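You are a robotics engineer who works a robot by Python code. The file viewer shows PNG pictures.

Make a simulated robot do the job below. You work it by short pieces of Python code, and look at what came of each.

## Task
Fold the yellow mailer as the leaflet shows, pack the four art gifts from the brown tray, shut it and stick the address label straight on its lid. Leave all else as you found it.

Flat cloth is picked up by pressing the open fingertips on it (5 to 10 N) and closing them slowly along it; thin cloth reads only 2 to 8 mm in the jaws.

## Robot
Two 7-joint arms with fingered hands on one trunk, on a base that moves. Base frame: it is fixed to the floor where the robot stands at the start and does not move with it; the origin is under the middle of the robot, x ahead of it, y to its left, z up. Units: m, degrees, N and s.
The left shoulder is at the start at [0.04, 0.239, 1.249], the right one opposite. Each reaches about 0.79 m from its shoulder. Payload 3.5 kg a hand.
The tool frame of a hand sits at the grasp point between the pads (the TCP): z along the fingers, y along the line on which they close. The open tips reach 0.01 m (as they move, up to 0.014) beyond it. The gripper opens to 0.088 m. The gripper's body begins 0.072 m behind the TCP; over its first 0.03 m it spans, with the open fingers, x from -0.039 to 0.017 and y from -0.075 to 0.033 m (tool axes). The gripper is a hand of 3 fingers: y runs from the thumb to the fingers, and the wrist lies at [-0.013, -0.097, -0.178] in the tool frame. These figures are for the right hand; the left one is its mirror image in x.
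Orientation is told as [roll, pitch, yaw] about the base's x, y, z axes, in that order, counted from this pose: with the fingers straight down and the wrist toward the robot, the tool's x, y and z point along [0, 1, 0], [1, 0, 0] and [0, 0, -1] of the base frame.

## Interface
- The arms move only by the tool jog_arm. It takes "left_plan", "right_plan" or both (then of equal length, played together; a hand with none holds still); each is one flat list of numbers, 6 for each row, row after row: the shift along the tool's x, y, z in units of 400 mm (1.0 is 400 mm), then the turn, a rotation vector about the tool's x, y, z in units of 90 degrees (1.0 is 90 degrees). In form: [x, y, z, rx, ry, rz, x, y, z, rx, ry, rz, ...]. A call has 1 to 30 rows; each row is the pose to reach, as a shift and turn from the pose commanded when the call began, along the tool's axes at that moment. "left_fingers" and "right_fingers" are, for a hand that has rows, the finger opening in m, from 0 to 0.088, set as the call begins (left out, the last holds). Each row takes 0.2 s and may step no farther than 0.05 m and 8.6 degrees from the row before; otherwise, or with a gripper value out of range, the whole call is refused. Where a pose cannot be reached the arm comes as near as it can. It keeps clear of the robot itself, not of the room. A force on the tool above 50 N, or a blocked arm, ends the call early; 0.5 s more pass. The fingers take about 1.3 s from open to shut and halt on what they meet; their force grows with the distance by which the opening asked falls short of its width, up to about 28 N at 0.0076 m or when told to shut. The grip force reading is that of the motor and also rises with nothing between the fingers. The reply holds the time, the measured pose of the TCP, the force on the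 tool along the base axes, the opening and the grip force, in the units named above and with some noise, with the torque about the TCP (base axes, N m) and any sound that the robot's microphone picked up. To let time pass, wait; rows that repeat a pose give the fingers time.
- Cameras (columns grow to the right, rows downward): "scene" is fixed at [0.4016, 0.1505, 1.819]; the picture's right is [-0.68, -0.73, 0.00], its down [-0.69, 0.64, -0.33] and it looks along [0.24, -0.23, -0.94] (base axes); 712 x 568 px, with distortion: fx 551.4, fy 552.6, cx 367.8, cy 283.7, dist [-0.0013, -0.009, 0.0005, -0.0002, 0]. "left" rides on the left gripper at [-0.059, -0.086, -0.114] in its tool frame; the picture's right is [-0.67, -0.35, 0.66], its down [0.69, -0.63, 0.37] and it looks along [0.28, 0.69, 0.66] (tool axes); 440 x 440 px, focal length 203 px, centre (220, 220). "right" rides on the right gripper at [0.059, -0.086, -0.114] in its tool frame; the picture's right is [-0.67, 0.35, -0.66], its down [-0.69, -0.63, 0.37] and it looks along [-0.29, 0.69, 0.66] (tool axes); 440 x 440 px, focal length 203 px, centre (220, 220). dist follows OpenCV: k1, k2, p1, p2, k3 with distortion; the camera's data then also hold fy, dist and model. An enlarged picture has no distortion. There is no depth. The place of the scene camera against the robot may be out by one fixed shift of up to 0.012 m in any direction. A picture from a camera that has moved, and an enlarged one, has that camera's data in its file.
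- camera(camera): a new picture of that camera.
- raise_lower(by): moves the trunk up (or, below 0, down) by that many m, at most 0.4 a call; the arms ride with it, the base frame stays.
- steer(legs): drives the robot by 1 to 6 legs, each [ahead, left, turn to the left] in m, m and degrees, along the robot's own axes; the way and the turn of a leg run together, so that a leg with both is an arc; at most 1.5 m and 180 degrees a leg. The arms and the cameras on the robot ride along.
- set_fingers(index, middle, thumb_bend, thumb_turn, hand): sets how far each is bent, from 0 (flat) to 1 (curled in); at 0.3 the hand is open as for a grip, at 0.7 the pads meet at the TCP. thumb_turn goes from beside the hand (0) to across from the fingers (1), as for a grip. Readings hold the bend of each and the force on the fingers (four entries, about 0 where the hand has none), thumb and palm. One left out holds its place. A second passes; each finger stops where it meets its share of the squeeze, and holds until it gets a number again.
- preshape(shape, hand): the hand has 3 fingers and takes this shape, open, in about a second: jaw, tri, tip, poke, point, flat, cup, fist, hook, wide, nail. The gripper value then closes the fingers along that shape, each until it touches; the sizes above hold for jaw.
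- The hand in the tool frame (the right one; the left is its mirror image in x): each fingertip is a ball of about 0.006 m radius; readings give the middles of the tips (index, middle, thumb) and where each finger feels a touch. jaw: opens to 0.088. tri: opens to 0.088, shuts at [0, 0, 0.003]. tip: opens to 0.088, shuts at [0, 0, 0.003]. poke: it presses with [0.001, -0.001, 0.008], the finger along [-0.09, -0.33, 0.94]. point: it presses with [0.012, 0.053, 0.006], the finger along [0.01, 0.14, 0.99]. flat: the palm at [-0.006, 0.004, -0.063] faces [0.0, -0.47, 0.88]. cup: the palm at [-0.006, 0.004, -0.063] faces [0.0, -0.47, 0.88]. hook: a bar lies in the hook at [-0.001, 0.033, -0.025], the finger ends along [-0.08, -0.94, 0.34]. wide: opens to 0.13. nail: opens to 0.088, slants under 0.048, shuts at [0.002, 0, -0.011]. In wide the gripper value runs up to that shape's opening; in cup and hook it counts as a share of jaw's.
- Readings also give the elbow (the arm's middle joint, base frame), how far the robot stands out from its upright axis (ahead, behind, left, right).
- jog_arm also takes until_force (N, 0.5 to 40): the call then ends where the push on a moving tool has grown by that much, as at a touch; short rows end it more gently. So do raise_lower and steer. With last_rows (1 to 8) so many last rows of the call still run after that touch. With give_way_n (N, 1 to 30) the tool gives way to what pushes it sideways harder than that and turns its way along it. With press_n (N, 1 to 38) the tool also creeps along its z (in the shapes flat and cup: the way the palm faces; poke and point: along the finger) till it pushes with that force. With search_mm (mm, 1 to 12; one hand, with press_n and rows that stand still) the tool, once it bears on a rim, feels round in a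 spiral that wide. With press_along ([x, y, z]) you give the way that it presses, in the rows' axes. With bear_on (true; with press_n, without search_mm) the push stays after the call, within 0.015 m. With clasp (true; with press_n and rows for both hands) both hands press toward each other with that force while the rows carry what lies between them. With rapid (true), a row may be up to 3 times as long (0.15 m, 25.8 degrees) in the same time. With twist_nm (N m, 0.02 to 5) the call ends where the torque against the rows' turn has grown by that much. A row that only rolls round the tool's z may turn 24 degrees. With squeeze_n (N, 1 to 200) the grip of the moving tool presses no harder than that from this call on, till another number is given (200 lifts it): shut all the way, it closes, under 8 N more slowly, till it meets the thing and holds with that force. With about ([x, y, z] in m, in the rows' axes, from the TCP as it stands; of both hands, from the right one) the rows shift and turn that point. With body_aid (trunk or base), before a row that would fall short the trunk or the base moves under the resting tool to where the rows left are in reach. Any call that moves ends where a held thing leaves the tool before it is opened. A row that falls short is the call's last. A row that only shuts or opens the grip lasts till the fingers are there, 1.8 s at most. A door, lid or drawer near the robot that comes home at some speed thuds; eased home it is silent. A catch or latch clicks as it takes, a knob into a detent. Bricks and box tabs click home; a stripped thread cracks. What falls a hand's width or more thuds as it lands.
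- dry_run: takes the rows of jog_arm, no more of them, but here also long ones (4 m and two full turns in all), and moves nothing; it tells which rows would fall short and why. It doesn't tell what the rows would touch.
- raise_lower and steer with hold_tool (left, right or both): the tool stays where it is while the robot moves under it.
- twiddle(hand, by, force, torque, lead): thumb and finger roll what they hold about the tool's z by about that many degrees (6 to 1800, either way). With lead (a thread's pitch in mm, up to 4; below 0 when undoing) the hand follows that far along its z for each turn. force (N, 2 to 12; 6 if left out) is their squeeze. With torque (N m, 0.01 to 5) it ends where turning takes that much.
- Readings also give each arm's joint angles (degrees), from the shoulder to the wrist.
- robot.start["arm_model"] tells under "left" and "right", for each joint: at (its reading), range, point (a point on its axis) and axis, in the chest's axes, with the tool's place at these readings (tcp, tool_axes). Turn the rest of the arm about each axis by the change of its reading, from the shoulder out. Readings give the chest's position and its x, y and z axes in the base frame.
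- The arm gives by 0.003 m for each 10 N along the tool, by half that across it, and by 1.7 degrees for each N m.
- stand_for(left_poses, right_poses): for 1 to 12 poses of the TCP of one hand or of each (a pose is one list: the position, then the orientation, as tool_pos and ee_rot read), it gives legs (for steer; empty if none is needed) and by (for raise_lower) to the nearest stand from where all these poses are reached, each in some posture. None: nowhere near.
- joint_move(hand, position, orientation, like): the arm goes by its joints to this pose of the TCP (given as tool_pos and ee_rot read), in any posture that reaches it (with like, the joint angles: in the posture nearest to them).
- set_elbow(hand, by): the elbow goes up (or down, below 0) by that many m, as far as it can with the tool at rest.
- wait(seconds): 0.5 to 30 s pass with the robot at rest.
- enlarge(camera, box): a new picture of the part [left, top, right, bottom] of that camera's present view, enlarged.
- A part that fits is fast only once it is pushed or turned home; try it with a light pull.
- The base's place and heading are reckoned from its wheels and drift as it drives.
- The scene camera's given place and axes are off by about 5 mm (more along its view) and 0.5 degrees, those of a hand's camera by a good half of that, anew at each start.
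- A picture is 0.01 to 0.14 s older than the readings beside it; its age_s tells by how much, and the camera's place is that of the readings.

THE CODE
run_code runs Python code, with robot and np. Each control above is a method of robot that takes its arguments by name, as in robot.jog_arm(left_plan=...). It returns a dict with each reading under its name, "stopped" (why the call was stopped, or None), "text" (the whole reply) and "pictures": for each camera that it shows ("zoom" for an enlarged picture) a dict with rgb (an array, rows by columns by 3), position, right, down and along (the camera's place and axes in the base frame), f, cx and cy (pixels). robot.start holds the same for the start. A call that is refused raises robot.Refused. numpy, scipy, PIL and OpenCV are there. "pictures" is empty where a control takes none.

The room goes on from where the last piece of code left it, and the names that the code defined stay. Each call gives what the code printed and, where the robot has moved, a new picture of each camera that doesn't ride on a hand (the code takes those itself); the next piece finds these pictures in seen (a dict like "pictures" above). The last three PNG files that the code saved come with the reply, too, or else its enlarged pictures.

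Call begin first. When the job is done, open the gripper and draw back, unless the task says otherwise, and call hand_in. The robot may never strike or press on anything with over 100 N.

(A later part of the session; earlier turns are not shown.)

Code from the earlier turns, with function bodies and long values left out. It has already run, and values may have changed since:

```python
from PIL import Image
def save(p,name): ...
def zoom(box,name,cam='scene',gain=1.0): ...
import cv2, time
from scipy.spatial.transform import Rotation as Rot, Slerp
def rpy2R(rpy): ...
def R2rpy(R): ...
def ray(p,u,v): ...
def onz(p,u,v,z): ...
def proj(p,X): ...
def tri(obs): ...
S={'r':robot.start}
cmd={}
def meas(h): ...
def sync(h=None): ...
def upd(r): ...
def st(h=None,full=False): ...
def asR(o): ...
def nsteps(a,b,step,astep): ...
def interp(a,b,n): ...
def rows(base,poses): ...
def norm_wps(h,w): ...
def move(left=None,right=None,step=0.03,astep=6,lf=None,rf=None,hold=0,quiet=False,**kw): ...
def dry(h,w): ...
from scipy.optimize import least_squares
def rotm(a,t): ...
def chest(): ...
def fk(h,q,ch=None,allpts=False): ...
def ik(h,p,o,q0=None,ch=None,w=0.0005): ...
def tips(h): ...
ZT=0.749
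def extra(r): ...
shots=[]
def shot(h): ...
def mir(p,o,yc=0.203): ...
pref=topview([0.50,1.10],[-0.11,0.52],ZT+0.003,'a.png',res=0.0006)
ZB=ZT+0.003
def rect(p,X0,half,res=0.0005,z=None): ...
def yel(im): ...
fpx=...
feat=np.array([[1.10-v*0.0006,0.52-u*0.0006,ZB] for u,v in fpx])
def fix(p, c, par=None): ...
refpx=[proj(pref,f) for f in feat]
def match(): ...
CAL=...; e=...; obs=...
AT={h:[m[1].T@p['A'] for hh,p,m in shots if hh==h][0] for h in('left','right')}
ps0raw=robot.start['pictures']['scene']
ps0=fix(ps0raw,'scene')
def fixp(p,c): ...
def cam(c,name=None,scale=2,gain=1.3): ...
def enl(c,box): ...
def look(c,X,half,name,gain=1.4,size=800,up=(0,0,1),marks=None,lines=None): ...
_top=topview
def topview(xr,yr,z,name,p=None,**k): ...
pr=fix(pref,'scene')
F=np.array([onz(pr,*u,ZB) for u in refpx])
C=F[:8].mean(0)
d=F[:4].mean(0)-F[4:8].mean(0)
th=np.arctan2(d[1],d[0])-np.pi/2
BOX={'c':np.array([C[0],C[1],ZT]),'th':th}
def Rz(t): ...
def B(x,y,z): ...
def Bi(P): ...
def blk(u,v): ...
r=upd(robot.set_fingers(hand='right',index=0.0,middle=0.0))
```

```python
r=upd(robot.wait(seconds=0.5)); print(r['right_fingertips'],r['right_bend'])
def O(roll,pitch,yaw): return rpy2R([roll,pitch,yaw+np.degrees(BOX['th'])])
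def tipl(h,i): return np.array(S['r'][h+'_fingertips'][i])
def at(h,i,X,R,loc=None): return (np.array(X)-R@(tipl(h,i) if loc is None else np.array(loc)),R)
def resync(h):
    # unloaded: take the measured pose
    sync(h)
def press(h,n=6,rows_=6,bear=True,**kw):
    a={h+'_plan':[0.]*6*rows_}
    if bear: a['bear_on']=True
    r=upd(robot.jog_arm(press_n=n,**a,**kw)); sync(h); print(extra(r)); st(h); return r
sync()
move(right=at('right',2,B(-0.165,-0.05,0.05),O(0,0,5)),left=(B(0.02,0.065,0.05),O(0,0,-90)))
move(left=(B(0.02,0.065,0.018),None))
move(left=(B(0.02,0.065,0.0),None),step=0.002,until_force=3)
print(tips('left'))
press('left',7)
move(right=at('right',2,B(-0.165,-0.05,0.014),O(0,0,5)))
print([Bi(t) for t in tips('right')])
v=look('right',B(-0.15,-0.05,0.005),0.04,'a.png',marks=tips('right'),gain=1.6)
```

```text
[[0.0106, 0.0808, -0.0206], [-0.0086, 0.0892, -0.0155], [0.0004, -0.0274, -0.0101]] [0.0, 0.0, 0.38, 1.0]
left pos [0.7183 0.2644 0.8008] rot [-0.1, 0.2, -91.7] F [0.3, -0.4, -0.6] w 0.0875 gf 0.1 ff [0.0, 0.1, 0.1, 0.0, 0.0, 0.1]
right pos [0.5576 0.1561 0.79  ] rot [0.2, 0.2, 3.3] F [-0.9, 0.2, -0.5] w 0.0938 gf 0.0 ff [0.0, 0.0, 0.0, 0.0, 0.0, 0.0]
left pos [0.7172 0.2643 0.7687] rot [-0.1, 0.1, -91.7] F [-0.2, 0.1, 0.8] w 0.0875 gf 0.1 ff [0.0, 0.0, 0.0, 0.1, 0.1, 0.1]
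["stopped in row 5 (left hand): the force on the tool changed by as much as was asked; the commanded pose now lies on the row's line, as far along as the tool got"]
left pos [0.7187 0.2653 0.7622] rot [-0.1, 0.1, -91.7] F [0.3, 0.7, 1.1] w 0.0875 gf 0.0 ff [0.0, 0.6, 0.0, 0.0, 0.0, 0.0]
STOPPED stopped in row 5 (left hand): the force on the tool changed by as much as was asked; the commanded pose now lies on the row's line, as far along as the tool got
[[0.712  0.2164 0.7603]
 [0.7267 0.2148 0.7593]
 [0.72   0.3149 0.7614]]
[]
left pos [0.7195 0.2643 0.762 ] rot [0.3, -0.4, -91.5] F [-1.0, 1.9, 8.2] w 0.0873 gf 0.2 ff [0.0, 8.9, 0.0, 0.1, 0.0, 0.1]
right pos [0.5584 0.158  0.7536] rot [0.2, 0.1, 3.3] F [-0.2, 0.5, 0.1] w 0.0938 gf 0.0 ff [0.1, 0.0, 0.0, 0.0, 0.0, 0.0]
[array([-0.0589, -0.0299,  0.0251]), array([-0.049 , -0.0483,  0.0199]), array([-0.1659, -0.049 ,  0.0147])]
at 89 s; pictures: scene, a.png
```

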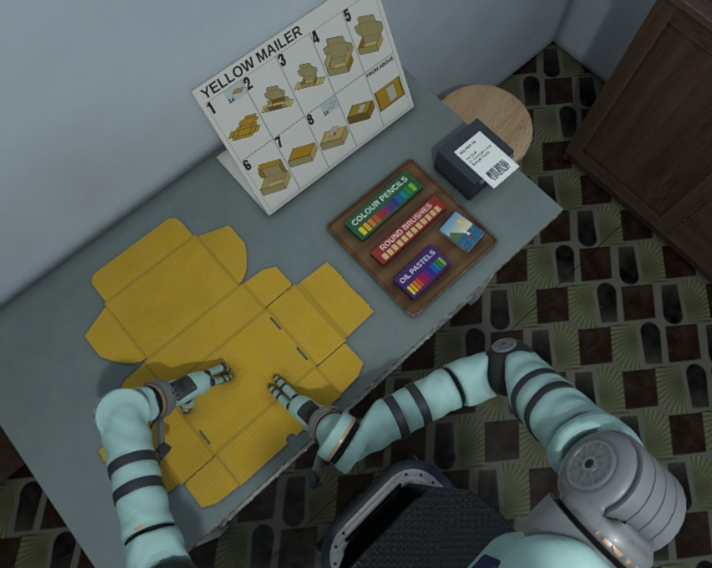

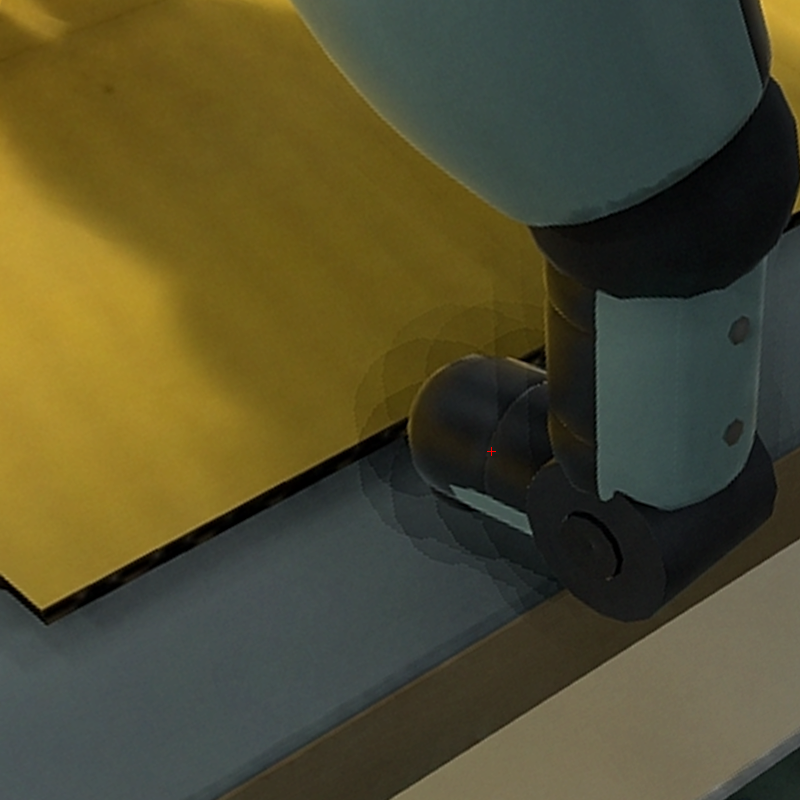

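```python
def tilt(h,deg,n=7,bear=True):
    # turn about the tool's x; + lowers the thumb
    p,R=cmd[h]; 
    pl=[]
    for i in range(1,7): pl+=[0,0,0,-deg*min(1,i/3)/90,0,0]
    r=upd(robot.jog_arm(press_n=n,bear_on=bear,**{h+'_plan':pl})); sync(h); st(h); return r
tilt('left',1.6,9); print(tips('left'))
move(right=at('right',2,B(-0.165,-0.05,0.0),O(0,0,5)),step=0.002,until_force=2)
print([Bi(t) for t in tips('right')],S['r'].get('right_touch'))
```

```text
left pos [0.719  0.2646 0.7613] rot [0.1, -1.8, -91.7] F [-0.8, 1.2, 7.8] w 0.0876 gf 0.1 ff [0.0, 5.4, 0.0, 0.0, 2.6, 0.1]
[[0.7123 0.2156 0.761 ]
 [0.7269 0.2145 0.7593]
 [0.7203 0.3147 0.7591]]
["stopped in row 6 (right hand): the force on the tool changed by as much as was asked; the commanded pose now lies on the row's line, as far along as the tool got"]
right pos [0.5576 0.1572 0.7468] rot [0.2, 0.1, 3.3] F [0.0, 0.0, 1.4] w 0.0936 gf 0.1 ff [0.1, 0.0, 0.0, 0.0, 0.6, 0.0]
STOPPED stopped in row 6 (right hand): the force on the tool changed by as much as was asked; the commanded pose now lies on the row's line, as far along as the tool got
[array([-0.0597, -0.0307,  0.0183]), array([-0.0497, -0.0492,  0.0131]), array([-0.1667, -0.0498,  0.0079])] [None, None, [-0.0028, -0.0232, -0.0044]]
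at 92 s; pictures: scene
```

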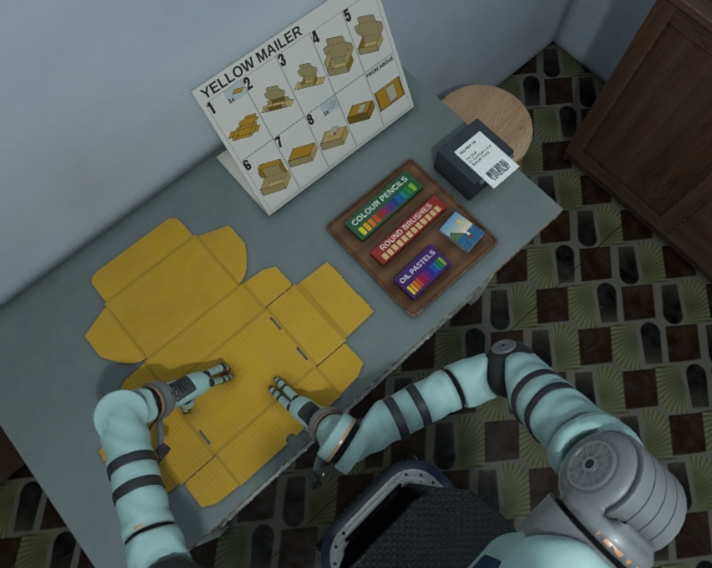

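```python
def touchB(h):
    p,R=meas(h); t=S['r'].get(h+'_touch')
    return None if t is None else [None if x is None else Bi(p+R@np.array(x)) for x in t]
def slide(h,d,n=2,step=0.002,hold=1):
    p,R=cmd[h]; r=move(**{h:(p+Rz(BOX['th'])@np.array(d),None)},step=step,press_n=n,hold=hold,quiet=True)
    print(Bi(tips(h)[2]),r[h+'_force'],r[h+'_finger forces'],touchB(h),extra(r)); return r
for d in (0.007,0.003,0.003,0.003):
    r=slide('right',[d,0,0])
    if abs(r['right_force'][0])>6: break
st('left')
v=look('right',B(-0.15,-0.05,0.005),0.04,'a.png',marks=tips('right'),gain=1.6)
```

```text
[-0.1597 -0.0499  0.0081] [-1.5, -0.2, 3.2] [0.0, 0.0, 0.0, 0.0, 3.1, 0.0] [None, None, array([-0.1562, -0.0516, -0.    ])] []
[-0.1571 -0.0503  0.0088] [-0.8, -0.2, 2.7] [0.0, 0.1, 0.0, 0.1, 3.4, 0.1] [None, None, array([-0.1529, -0.0523,  0.0019])] []
[-0.1568 -0.0499  0.0086] [-3.0, -0.3, 0.0] [0.0, 0.0, 0.1, 0.1, 3.0, 0.0] [None, None, array([-0.1536, -0.0487,  0.0043])] []
[-0.1549 -0.0499  0.0085] [-7.5, -1.5, 3.8] [0.1, 0.0, 0.0, 0.0, 8.0, 0.0] [None, None, array([-0.1509, -0.0502,  0.0037])] []
left pos [0.7189 0.2644 0.7614] rot [0.1, -1.7, -91.5] F [1.3, 1.2, 8.0] w 0.0819 gf 0.1 ff [0.0, 5.5, 0.0, 0.0, 2.8, 0.1]
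at 97 s; pictures: scene, a.png
```

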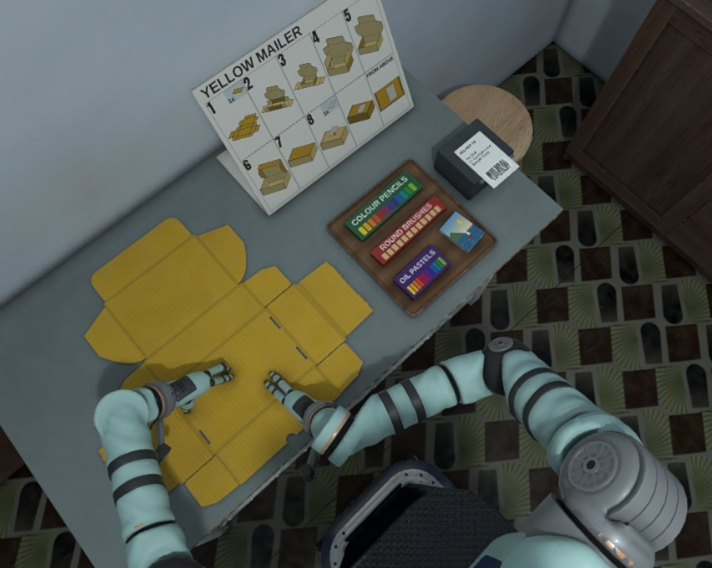

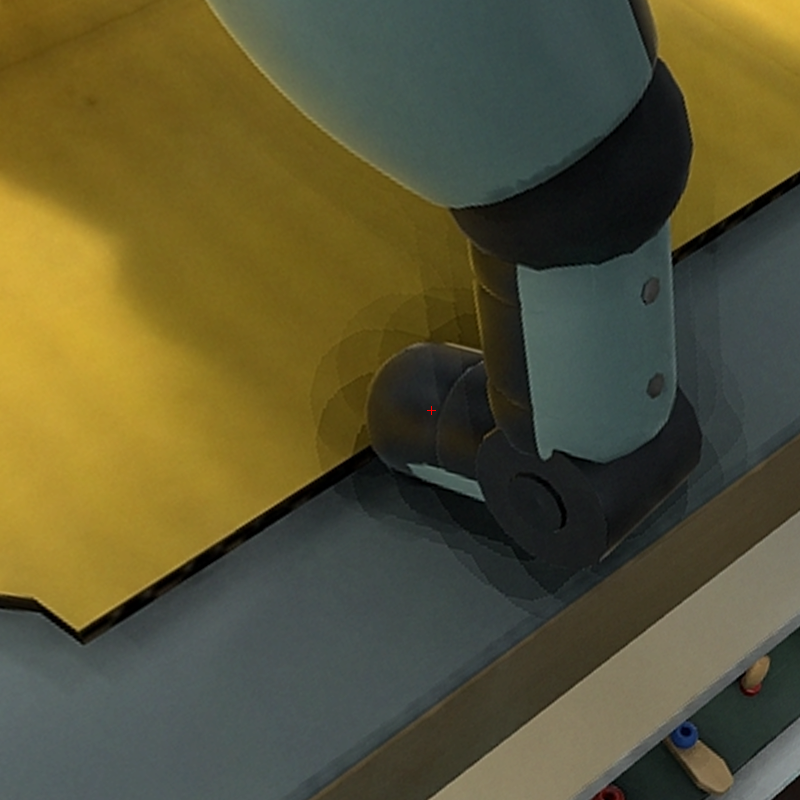

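```python
def rel(h,d,step=0.002,**k):
    p,R=cmd[h]; r=move(**{h:(p+Rz(BOX['th'])@np.array(d,float),None)},step=step,quiet=True,**k)
    print([Bi(t) for t in tips(h)],r[h+'_force'],r[h+'_finger forces'],touchB(h),extra(r)); return r
for i in range(3): rel('right',[0,0,0.003],hold=1)
v=look('right',B(-0.15,-0.05,0.005),0.04,'a.png',marks=tips('right'),gain=1.6)
```

```text
[array([-0.046 , -0.0292,  0.0184]), array([-0.0361, -0.0476,  0.0132]), array([-0.1554, -0.0497,  0.0089])] [-4.7, -1.2, -0.2] [0.0, 0.0, 0.1, 0.0, 4.6, 0.0] [None, None, array([-0.1517, -0.0498,  0.0015])] []
[array([-0.0442, -0.03  ,  0.0227]), array([-0.0343, -0.0484,  0.0175]), array([-0.1536, -0.0504,  0.0132])] [-3.6, -0.7, -0.5] [0.0, 0.1, 0.0, 0.0, 3.4, 0.0] [None, None, array([-0.1497, -0.0522,  0.0067])] []
[array([-0.0436, -0.0295,  0.0257]), array([-0.0337, -0.048 ,  0.0205]), array([-0.1499, -0.0482,  0.0163])] [-0.3, -0.4, -0.4] [0.0, 0.0, 0.0, 0.1, 0.1, 0.1] None []
at 102 s; pictures: scene, a.png
```

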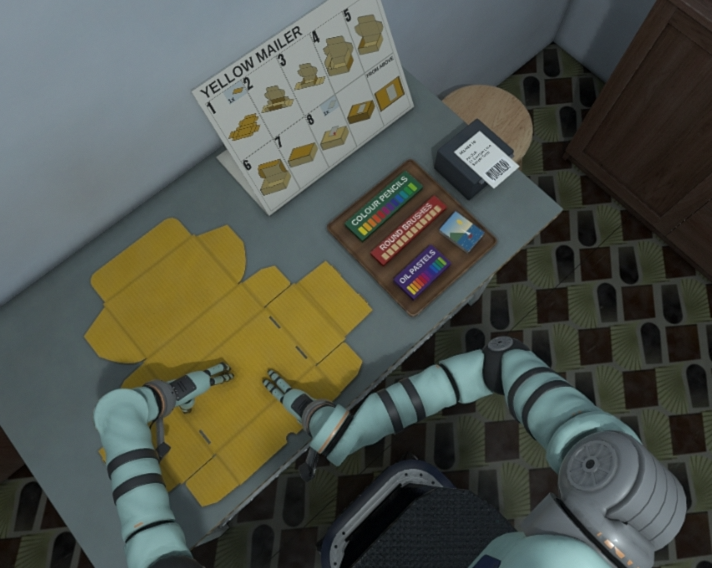

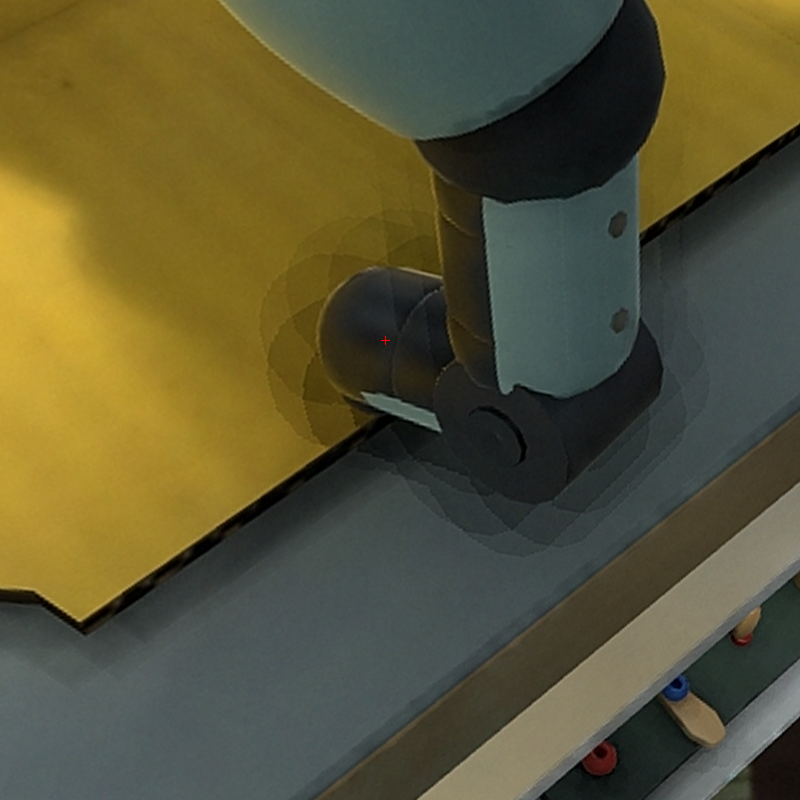

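```python
BOX0=dict(BOX); Fb=np.array([Bi(f) for f in F]); prf=fix(pref,'scene')
def rectB(p,box,xy,half,res=0.0005,z=0.003):
    n=int(round(half/res)); g=np.arange(-n,n+1)*res
    Y,X=np.meshgrid(xy[1]-g,xy[0]-g)
    D=np.stack([X,Y,np.full_like(X,z)],-1)@Rz(box['th']).T+box['c']-p['position']; Z=D@p['along']
    U=p['cx']+p['f']*(D@p['right'])/Z; V=p['cy']+p.get('fy',p['f'])*(D@p['down'])/Z
    H,W=p['rgb'].shape[:2]
    ok=(Z.min()>0.01) and U.min()>0 and V.min()>0 and U.max()<W-1 and V.max()<H-1
    return cv2.remap(p['rgb'],U.astype(np.float32),V.astype(np.float32),cv2.INTER_LINEAR).astype(np.float32),ok
def track(idx=None,search=0.016,thr=0.9,apply=True):
    c=proj(ps0,B(0.05,0,0)); p=enl('scene',[max(0,c[0]-170),max(0,c[1]-150),c[0]+170,min(568,c[1]+175)])
    A=[];Q=[];n=int(round(search/0.0005))
    for i in (range(len(Fb)) if idx is None else idx):
        T,_=rectB(prf,BOX0,Fb[i],0.010); I,ok=rectB(p,BOX,Fb[i],0.010+search)
        if not ok: continue
        cc=cv2.matchTemplate(yel(I),yel(T),cv2.TM_CCOEFF_NORMED); _,mx,_,loc=cv2.minMaxLoc(cc)
        if mx>thr: A.append(Fb[i][:2]); Q.append(Fb[i][:2]-np.array([loc[1]-n,loc[0]-n])*0.0005)
    A=np.array(A);Q=np.array(Q)
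    if len(A)<3: print('track: too few',len(A)); return
    f=lambda x:((A@Rz(x[2])[:2,:2].T+x[:2])-Q).ravel()/0.001
    s=least_squares(f,np.zeros(3),loss='cauchy',x_scale=0.003); e=np.linalg.norm(f(s.x).reshape(-1,2),axis=1)
    print('track n',len(A),'inl',(e<1.5).sum(),'shift',s.x[:2],'deg',np.degrees(s.x[2]))
    if apply: BOX['c']=B(s.x[0],s.x[1],0); BOX['th']+=s.x[2]
    print(BOX['c'],np.degrees(BOX['th']))
rel('right',[-0.01,0,0.03],step=0.02)
track()
r=upd(robot.preshape(shape='jaw',hand='right'))
r=upd(robot.set_fingers(hand='right',index=0.0,middle=0.0));r=upd(robot.wait(seconds=0.5)); print(r['right_fingertips'],r['right_bend'])
v=look('left',tips('right')[2]+[0.02,0,0.02],0.07,'a.png',marks=tips('right'),gain=1.8)
```

```text
[array([-0.054 , -0.0305,  0.0559]), array([-0.044 , -0.0489,  0.0507]), array([-0.1603, -0.0492,  0.0465])] [0.1, 0.3, 0.1] [0.0, 0.0, 0.1, 0.0, 0.0, 0.1] None []
track n 23 inl 22 shift [ 0.0017 -0.0004] deg 0.389996204554146
[0.6998 0.2011 0.749 ] -1.0386695777569797
[[0.0097, 0.0801, -0.0199], [-0.0088, 0.0886, -0.0162], [0.0007, -0.0498, 0.0008]] [0.0, 0.0, 0.32, 1.0]
at 108 s; pictures: scene, a.png
```

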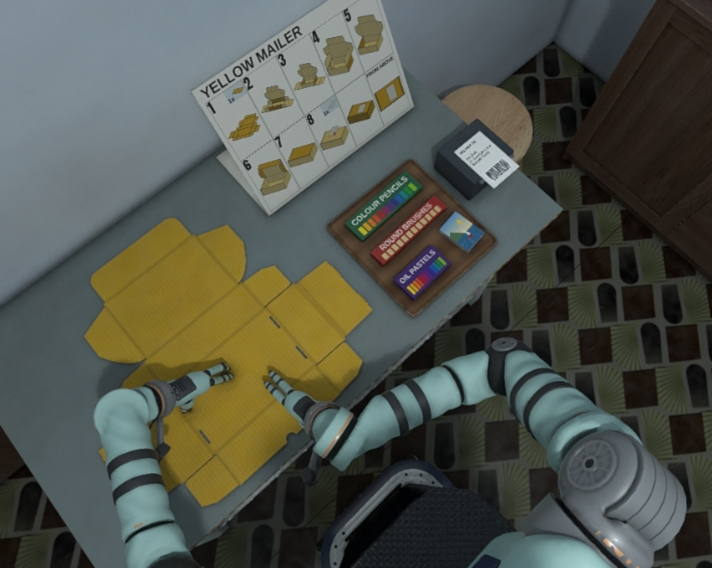

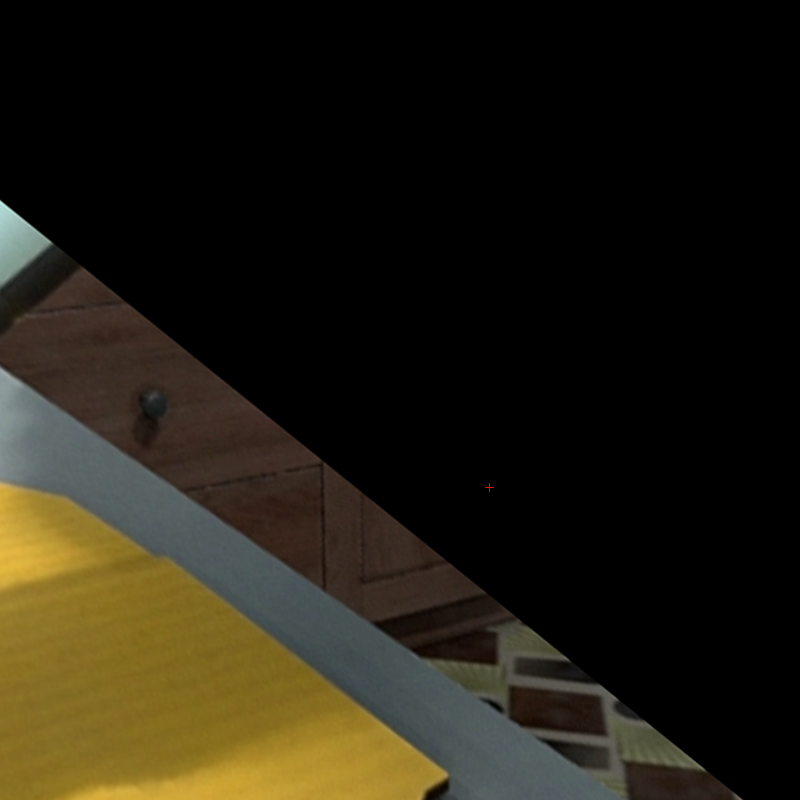

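```python
sync('right')
Rf=O(0,0,5)
move(right=at('right',2,B(-0.164,-0.04,0.014),Rf),quiet=True)
move(right=at('right',2,B(-0.164,-0.04,0.0),Rf),step=0.002,until_force=1.5,quiet=True)
print([Bi(t) for t in tips('right')],touchB('right'),S['r']['right_force'])
r=rel('right',[0.012,0,0.0],step=0.001,until_force=4)
```

```text
[array([-0.0348, -0.0194,  0.0266]), array([-0.0249, -0.0371,  0.0228]), array([-0.1644, -0.0394,  0.0064])] [None, None, array([-0.1638, -0.0391,  0.0013])] [0.8, 0.1, 2.0]
[array([-0.0235, -0.0193,  0.0259]), array([-0.0135, -0.037 ,  0.0222]), array([-0.155 , -0.0395,  0.0066])] [-2.4, -0.2, -0.2] [0.0, 0.0, 0.0, 0.0, 2.2, 0.0] [None, None, array([-0.1509, -0.0394,  0.0036])] []
at 115 s; pictures: scene
```

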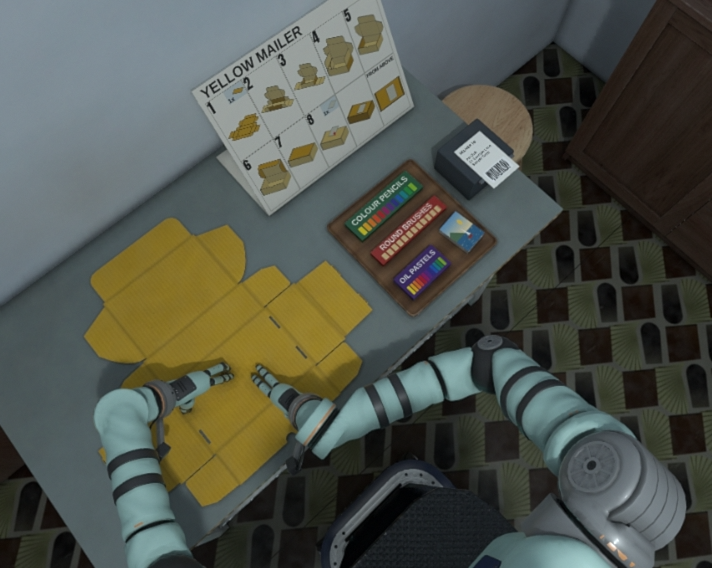

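```python
r=rel('right',[0.002,0,0.0],step=0.001,hold=1)
for i in range(4):
    r=rel('right',[0.0002*(i+1),0,0.003],step=0.0015,hold=1)
    if abs(r['right_force'][0])<0.8 and r['right_finger forces'][4]<0.3: break
v=look('right',B(-0.15,-0.04,0.005),0.04,'a.png',marks=tips('right'),gain=1.6)
```

```text
[array([-0.0212, -0.0196,  0.027 ]), array([-0.0112, -0.0373,  0.0233]), array([-0.1542, -0.0403,  0.0091])] [-3.5, -0.4, 0.6] [0.0, 0.0, 0.0, 0.1, 2.5, 0.0] [None, None, array([-0.1512, -0.0398,  0.0038])] []
[array([-0.0199, -0.0199,  0.0298]), array([-0.0099, -0.0377,  0.0261]), array([-0.1504, -0.0401,  0.0102])] [-0.1, 0.5, 0.6] [0.0, 0.0, 0.0, 0.1, 0.5, 0.0] [None, None, array([-0.1499, -0.0399,  0.0037])] []
[array([-0.0184, -0.0197,  0.0323]), array([-0.0084, -0.0375,  0.0285]), array([-0.1467, -0.0399,  0.0118])] [-0.2, -0.6, 0.0] [0.0, 0.0, 0.1, 0.1, 0.0, 0.0] None []
at 119 s; pictures: scene, a.png
```

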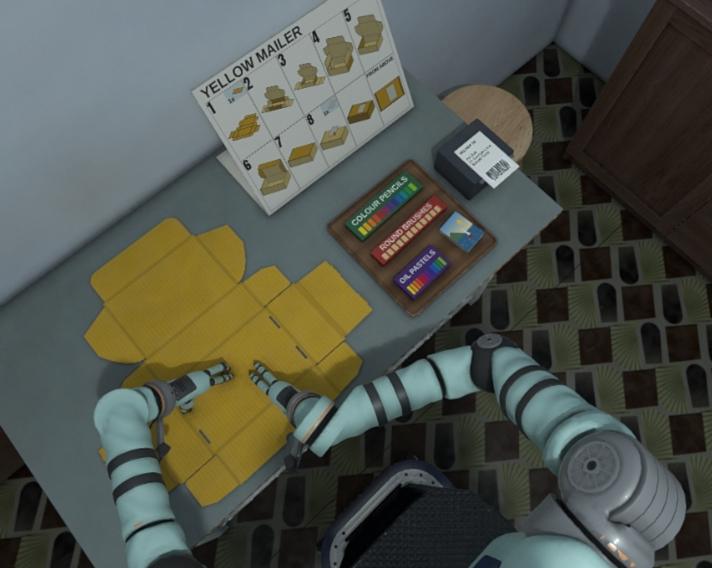

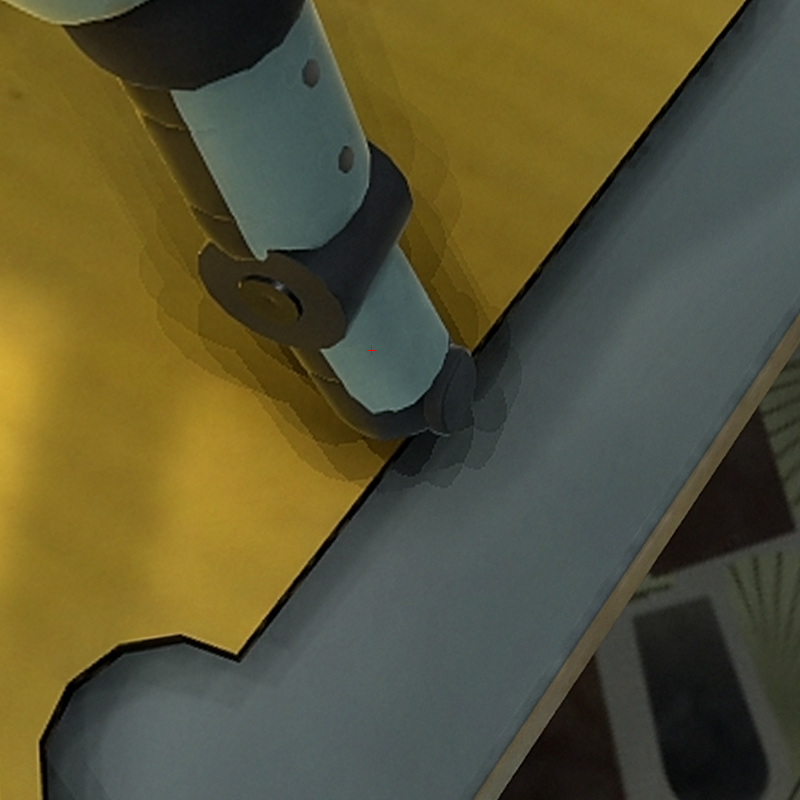

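```python
rel('right',[-0.015,0,0.03],step=0.02)
def nailthumb(h,w=0.04):
    upd(robot.preshape(shape='nail',hand=h))
    move(**{h:(None,None),h[0]+'f':w},hold=4,quiet=True)
    upd(robot.set_fingers(hand=h,index=0.0,middle=0.0)); r=upd(robot.wait(seconds=0.7)); sync(h); print(r[h+'_fingertips'],r[h+'_bend'])
nailthumb('right')
press('left',13)
track()
Rf=O(0,0,-3)
move(right=at('right',2,B(-0.163,-0.035,0.015),Rf),quiet=True)
move(right=at('right',2,B(-0.163,-0.035,0.0),Rf),step=0.002,until_force=1.5,quiet=True)
print([Bi(t) for t in tips('right')],touchB('right'),S['r']['right_force'])
for d in (0.006,0.003,0.003):
    r=slide('right',[d,0,0],n=3)
    if abs(r['right_force'][0])>6: break
```

```text
[array([-0.0352, -0.0193,  0.0616]), array([-0.0252, -0.0371,  0.0579]), array([-0.1635, -0.0395,  0.0414])] [-0.4, 1.3, 0.4] [0.0, 0.0, 0.1, 0.0, 0.0, 0.0] None []
[[0.0092, 0.0764, -0.0171], [-0.0076, 0.0553, -0.0046], [0.0003, -0.0275, -0.0113]] [0.07, 0.28, 0.39, 1.0]
[]
left pos [0.7211 0.2637 0.7607] rot [0.2, -1.4, -91.7] F [-0.4, 0.5, 13.1] w 0.078 gf 0.0 ff [0.0, 6.3, 0.0, 0.0, 6.4, 0.0]
track n 23 inl 22 shift [0.0002 0.    ] deg 0.07067418389827262
[0.7001 0.2012 0.749 ] -0.9679953938587071
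[array([-0.0555, -0.0295,  0.0177]), array([-0.048 , -0.049 ,  0.0146]), array([-0.1635, -0.0341,  0.0086])] [None, None, array([-0.1594, -0.0374,  0.0006])] [0.1, 0.2, 0.1]
[-0.1562 -0.0352  0.0093] [-1.7, 0.2, 3.7] [0.0, 0.1, 0.0, 0.0, 3.0, 0.1] [None, None, array([-0.153 , -0.0385,  0.0026])] []
[-0.1557 -0.0356  0.0086] [-4.4, 0.7, 3.8] [0.0, 0.0, 0.0, 0.0, 4.7, 0.0] [None, None, array([-0.1516, -0.037 ,  0.0031])] []
[-0.155  -0.0353  0.0083] [-6.7, 0.2, 3.2] [0.0, 0.1, 0.1, 0.0, 6.6, 0.1] [None, None, array([-0.1525, -0.0349,  0.0031])] []
at 135 s; pictures: scene, 161_zoom.png
```

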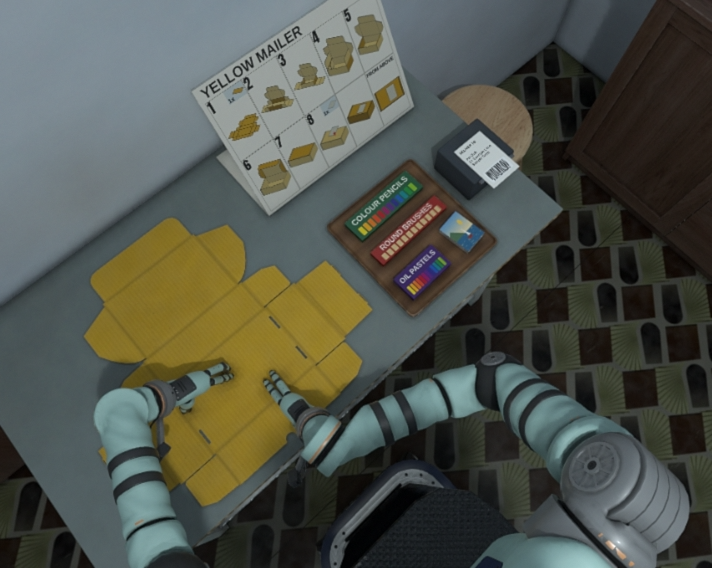

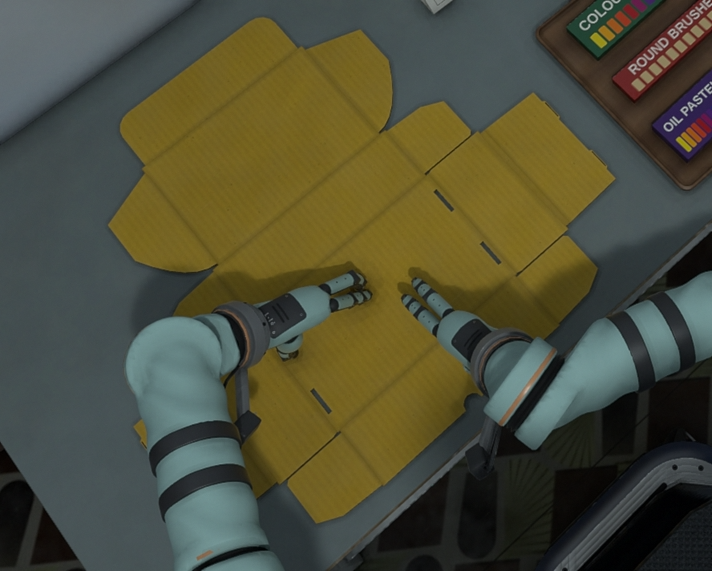

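```python
def pushlift(h,d,along,n=7,step=0.0015,hold=1):
    p,R=cmd[h]; al=R.T@Rz(BOX['th'])@np.array(along,float)
    r=move(**{h:(p+Rz(BOX['th'])@np.array(d,float),None)},step=step,press_n=n,press_along=[float(a) for a in al],hold=hold,quiet=True)
    print(Bi(tips(h)[2]),r[h+'_force'],r[h+'_finger forces'][4],touchB(h),extra(r)); return r
for i in range(8):
    z=Bi(tips('right')[2])[2]-0.0085; a=np.arcsin(max(0,z)/0.075)
    r=pushlift('right',np.array([np.sin(a),0,np.cos(a)])*0.003,[np.cos(a),0,-np.sin(a)],n=8)
    if r['right_finger forces'][4]<1.5: break
v=look('right',B(-0.15,-0.035,0.015),0.05,'a.png',marks=tips('right'),gain=1.6)
```

```text
[-0.1547 -0.0352  0.0102] [-5.4, -1.0, -0.8] 5.5 [None, None, array([-0.1513, -0.0372,  0.0029])] []
[-0.155  -0.0372  0.0121] [-5.5, 0.1, -1.9] 5.9 [None, None, array([-0.1516, -0.0381,  0.0058])] []
[-0.153  -0.0368  0.0146] [-5.9, -1.3, 0.2] 5.8 [None, None, array([-0.1509, -0.0391,  0.0075])] []
[-0.1524 -0.0371  0.0164] [-5.2, 0.7, -1.6] 5.3 [None, None, array([-0.1495, -0.0398,  0.0097])] []
[-0.1451 -0.0357  0.022 ] [-0.1, -1.1, -0.4] 0.0 None []
at 142 s; pictures: scene, a.png
```

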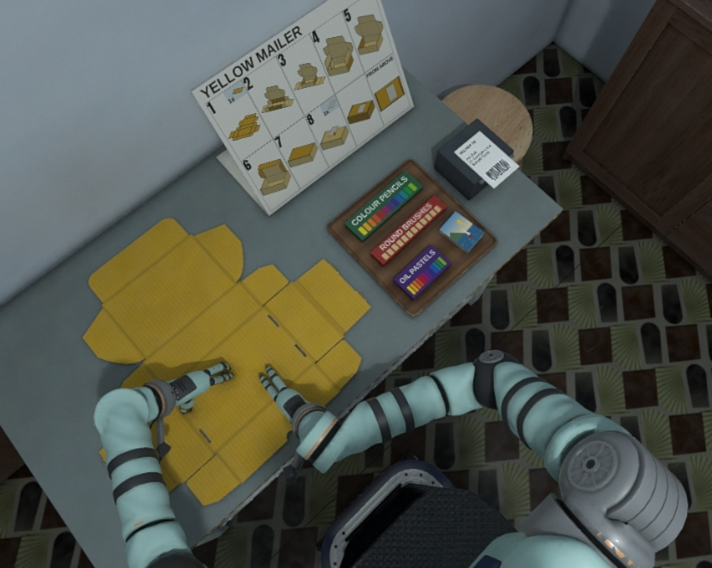

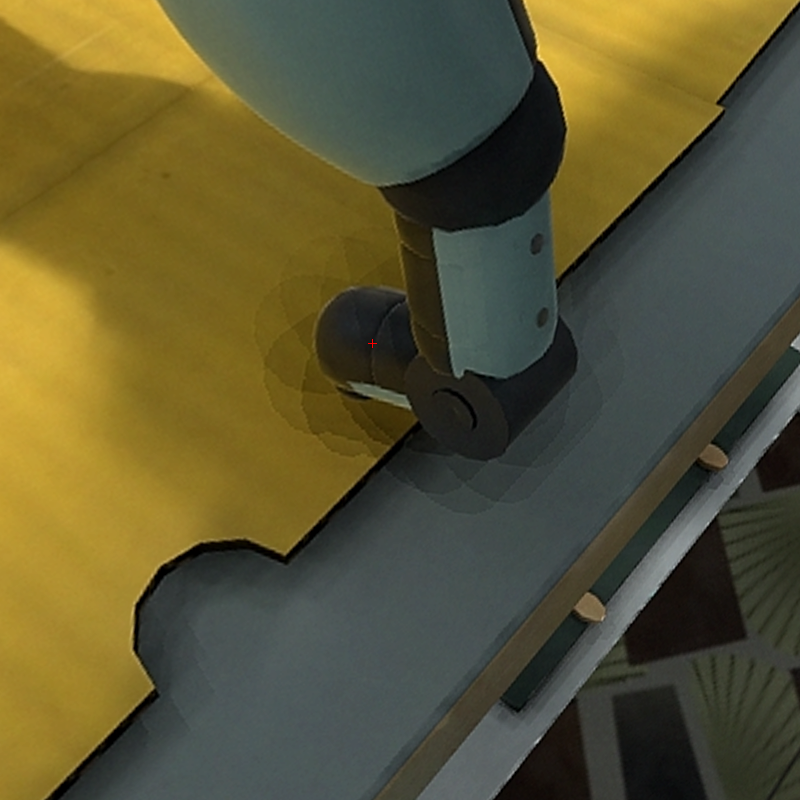

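```python
rel('right',[0,-0.01,0.05],step=0.02)
move(right=([0.56,-0.03,0.86],[0,0,10]))
track()
press('left',6)
p,R=cmd['left']
move(left=(p+[-0.052,0,0],None),step=0.004,press_n=6,bear_on=True)
BOX['c']=BOX['c']+[-0.052,0,0]
track()
topview([0.45,1.08],[-0.11,0.52],ZB,'a.png',res=0.0007)
```

```text
[array([-0.0381, -0.0426,  0.0816]), array([-0.0306, -0.062 ,  0.0784]), array([-0.1457, -0.0477,  0.0725])] [0.1, 0.9, -0.2] [0.0, 0.0, 0.0, 0.1, 0.0, 0.1] None []
right pos [ 0.5604 -0.0302  0.8603] rot [0.0, -0.5, 9.8] F [-0.1, 0.2, -0.8] w 0.094 gf 0.1 ff [0.0, 0.0, 0.0, 0.0, 0.0, 0.0]
track n 22 inl 21 shift [ 0.0022 -0.0006] deg 0.797835650334948
[0.7022 0.2005 0.749 ] -0.1701597435237592
[]
left pos [0.7204 0.2625 0.7608] rot [0.0, -1.4, -91.7] F [1.6, -0.9, 4.3] w 0.0779 gf 0.0 ff [0.0, 3.0, 0.0, 0.1, 1.6, 0.1]
left pos [0.6667 0.2618 0.7609] rot [0.1, -1.5, -91.6] F [2.2, 0.2, 4.9] w 0.0776 gf 0.1 ff [0.1, 2.6, 0.0, 0.0, 2.5, 0.1]
track: too few 0
at 152 s; pictures: scene, a.png
```

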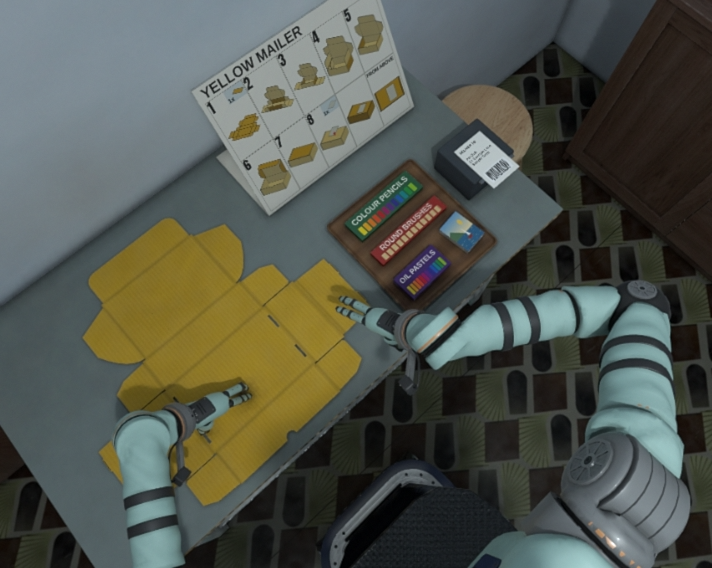

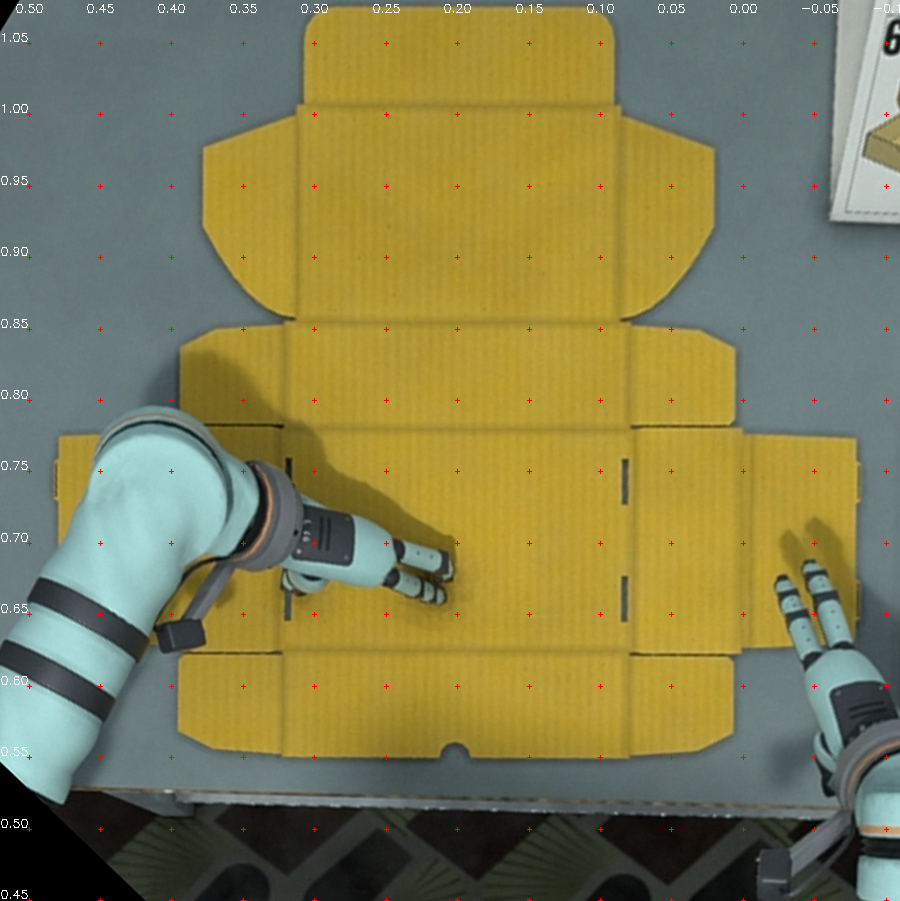

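```python
BOX['c']=BOX['c']+[0.052,0,0]
rel('left',[0,0,0.06],step=0.02); sync()
move(left=([0.66,0.36,0.83],[0,-30,-80]),right=([0.60,0.15,0.85],[0,0,0]),quiet=True)
for sh,n in (('point','a.png'),('poke','b.png')):
    r=upd(robot.preshape(shape=sh,hand='right')); r=upd(robot.wait(seconds=0.5)); print(sh,r['right_fingertips'],r['right_bend'])
    v=look('left',[0.60,0.15,0.90],0.10,n,marks=tips('right'),gain=1.8)
r=upd(robot.preshape(shape='poke',hand='left'))
```

```text
[array([-0.0427,  0.0136,  0.0683]), array([-0.028 ,  0.0122,  0.0672]), array([-0.0351,  0.1126,  0.0666])] [-0.3, 1.0, 0.4] [0.0, 0.0, 0.1, 0.1, 0.0, 0.0] None []
point [[0.0119, 0.0524, 0.0003], [-0.0083, -0.0055, -0.0477], [0.0147, 0.0257, -0.0225]] [0.29, 1.0, 0.99, 0.87]
poke [[0.0027, -0.0012, 0.0027], [-0.0064, -0.0029, -0.039], [0.0048, -0.0028, -0.0336]] [0.71, 0.93, 1.0, 1.0]
at 164 s; pictures: scene, a.png, b.png
```

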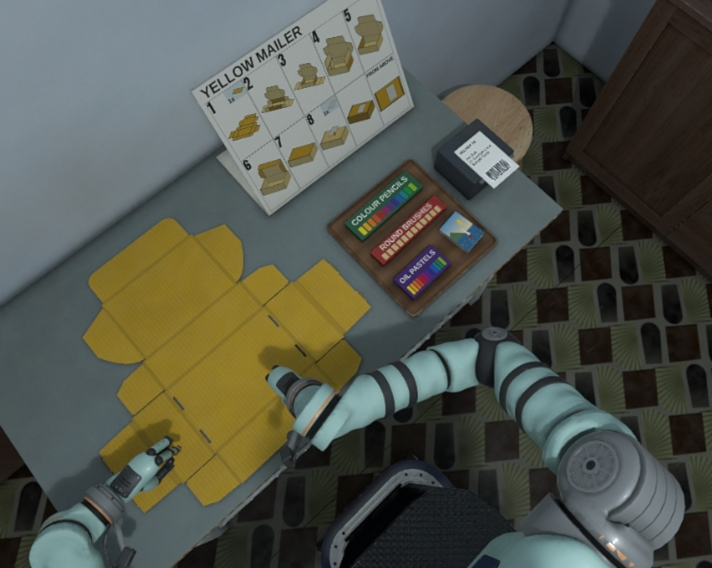

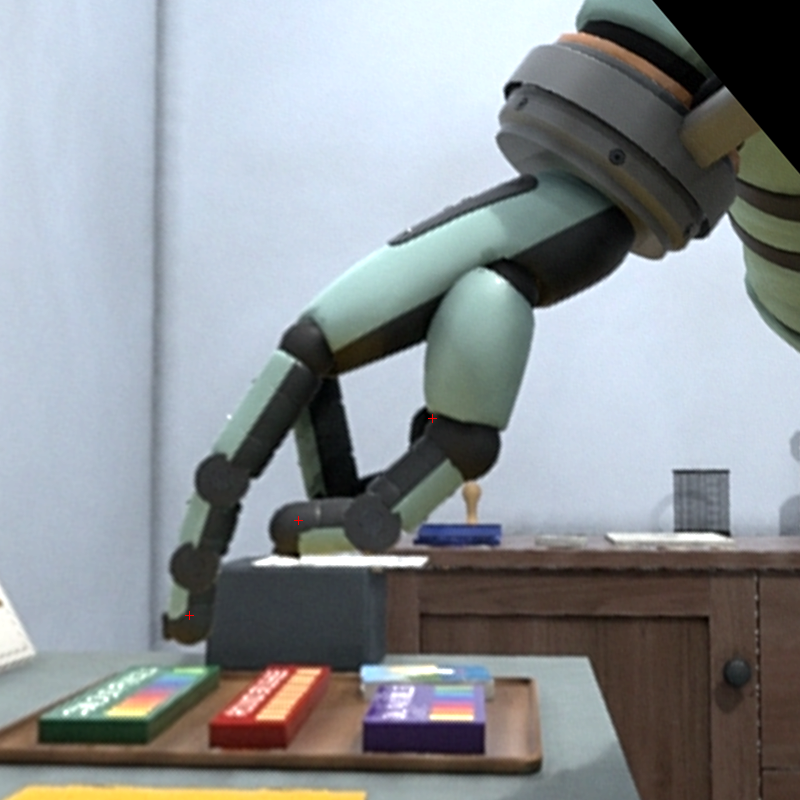

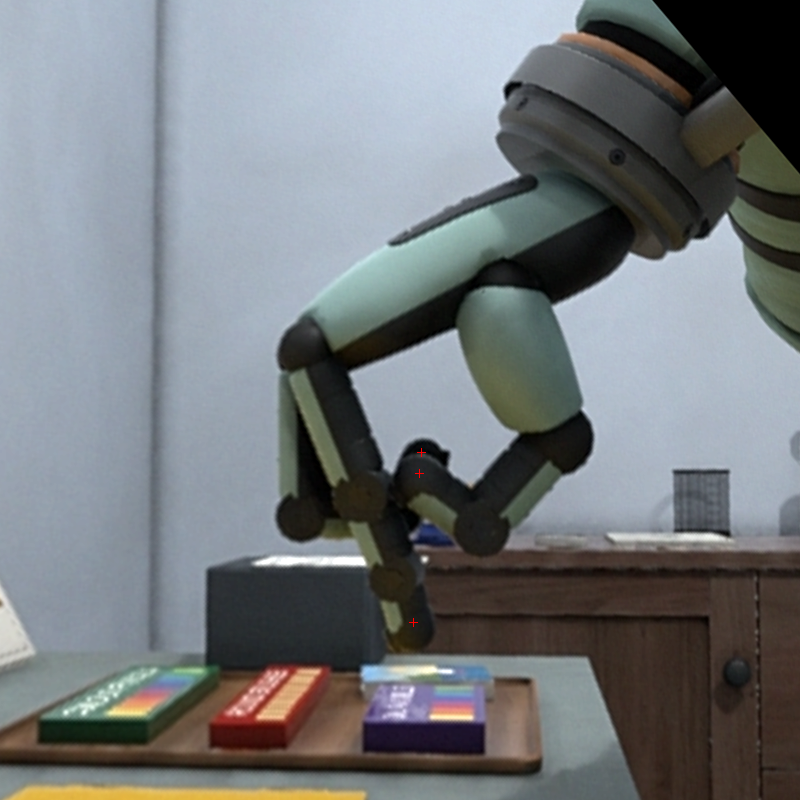

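```python
sync()
def touchdown(h,i,X,R,above=0.012,f=1.5):
    X=np.array(X,float)
    move(**{h:at(h,i,X+[0,0,above],R)},quiet=True)
    r=move(**{h:at(h,i,X+[0,0,-0.008],R)},step=0.002,until_force=f,quiet=True)
    print(h,'down',Bi(tips(h)[i]),r[h+'_force'],r[h+'_finger forces'],r['stopped'] is not None); return r
RL=O(0,-12,-25);RR=O(0,-12,25)
move(left=at('left',0,B(0.09,0.24,0.05),RL),right=at('right',0,B(0.09,-0.24,0.05),RR))
touchdown('left',0,B(0.09,0.24,0.006),RL); touchdown('right',0,B(0.09,-0.24,0.006),RR)
dx=0.09-0.0785+0.053
move(left=(cmd['left'][0]+[-dx,0,0],None),right=(cmd['right'][0]+[-dx,0,0],None),step=0.005,press_n=1.5)
print(Bi(tips('left')[0]),Bi(tips('right')[0]))
BOX['c']=BOX['c']+[-0.053,0,0]
track()
```

```text
left pos [0.7919 0.4426 0.8031] rot [0.0, -11.9, -25.5] F [0.3, -0.1, -0.4] w 0.0 gf 0.1 ff [0.0, 0.0, 0.0, 0.0, 0.1, 0.1]
right pos [ 0.7924 -0.0425  0.8038] rot [-0.2, -12.0, 25.0] F [-0.7, -0.1, -0.2] w 0.0 gf 0.1 ff [0.1, 0.0, 0.0, 0.1, 0.1, 0.0]
left down [0.0903 0.2385 0.0084] [-0.7, -0.4, 0.3] [0.4, 0.1, 0.1, 0.0, 0.1, 0.0] True
right down [ 0.0888 -0.2411  0.0073] [0.9, -0.3, 0.2] [0.1, 0.0, 0.0, 0.0, 0.1, 0.0] True
left pos [0.7293 0.4408 0.759 ] rot [0.1, -12.1, -25.4] F [0.9, -0.9, 0.8] w 0.0 gf 0.0 ff [0.9, 0.0, 0.0, 0.1, 0.0, 0.0]
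right pos [ 0.7273 -0.0418  0.7571] rot [-0.3, -12.0, 25.0] F [-0.5, -0.2, -0.2] w 0.0 gf 0.0 ff [1.6, 0.0, 0.1, 0.0, 0.1, 0.0]
[0.0252 0.2377 0.0081] [ 0.0247 -0.2405  0.0057]
track n 23 inl 23 shift [0.0005 0.0005] deg -0.09318593744552858
[0.6497 0.201  0.749 ] -0.2633456809692878
at 176 s; pictures: scene, 202_zoom.png
```

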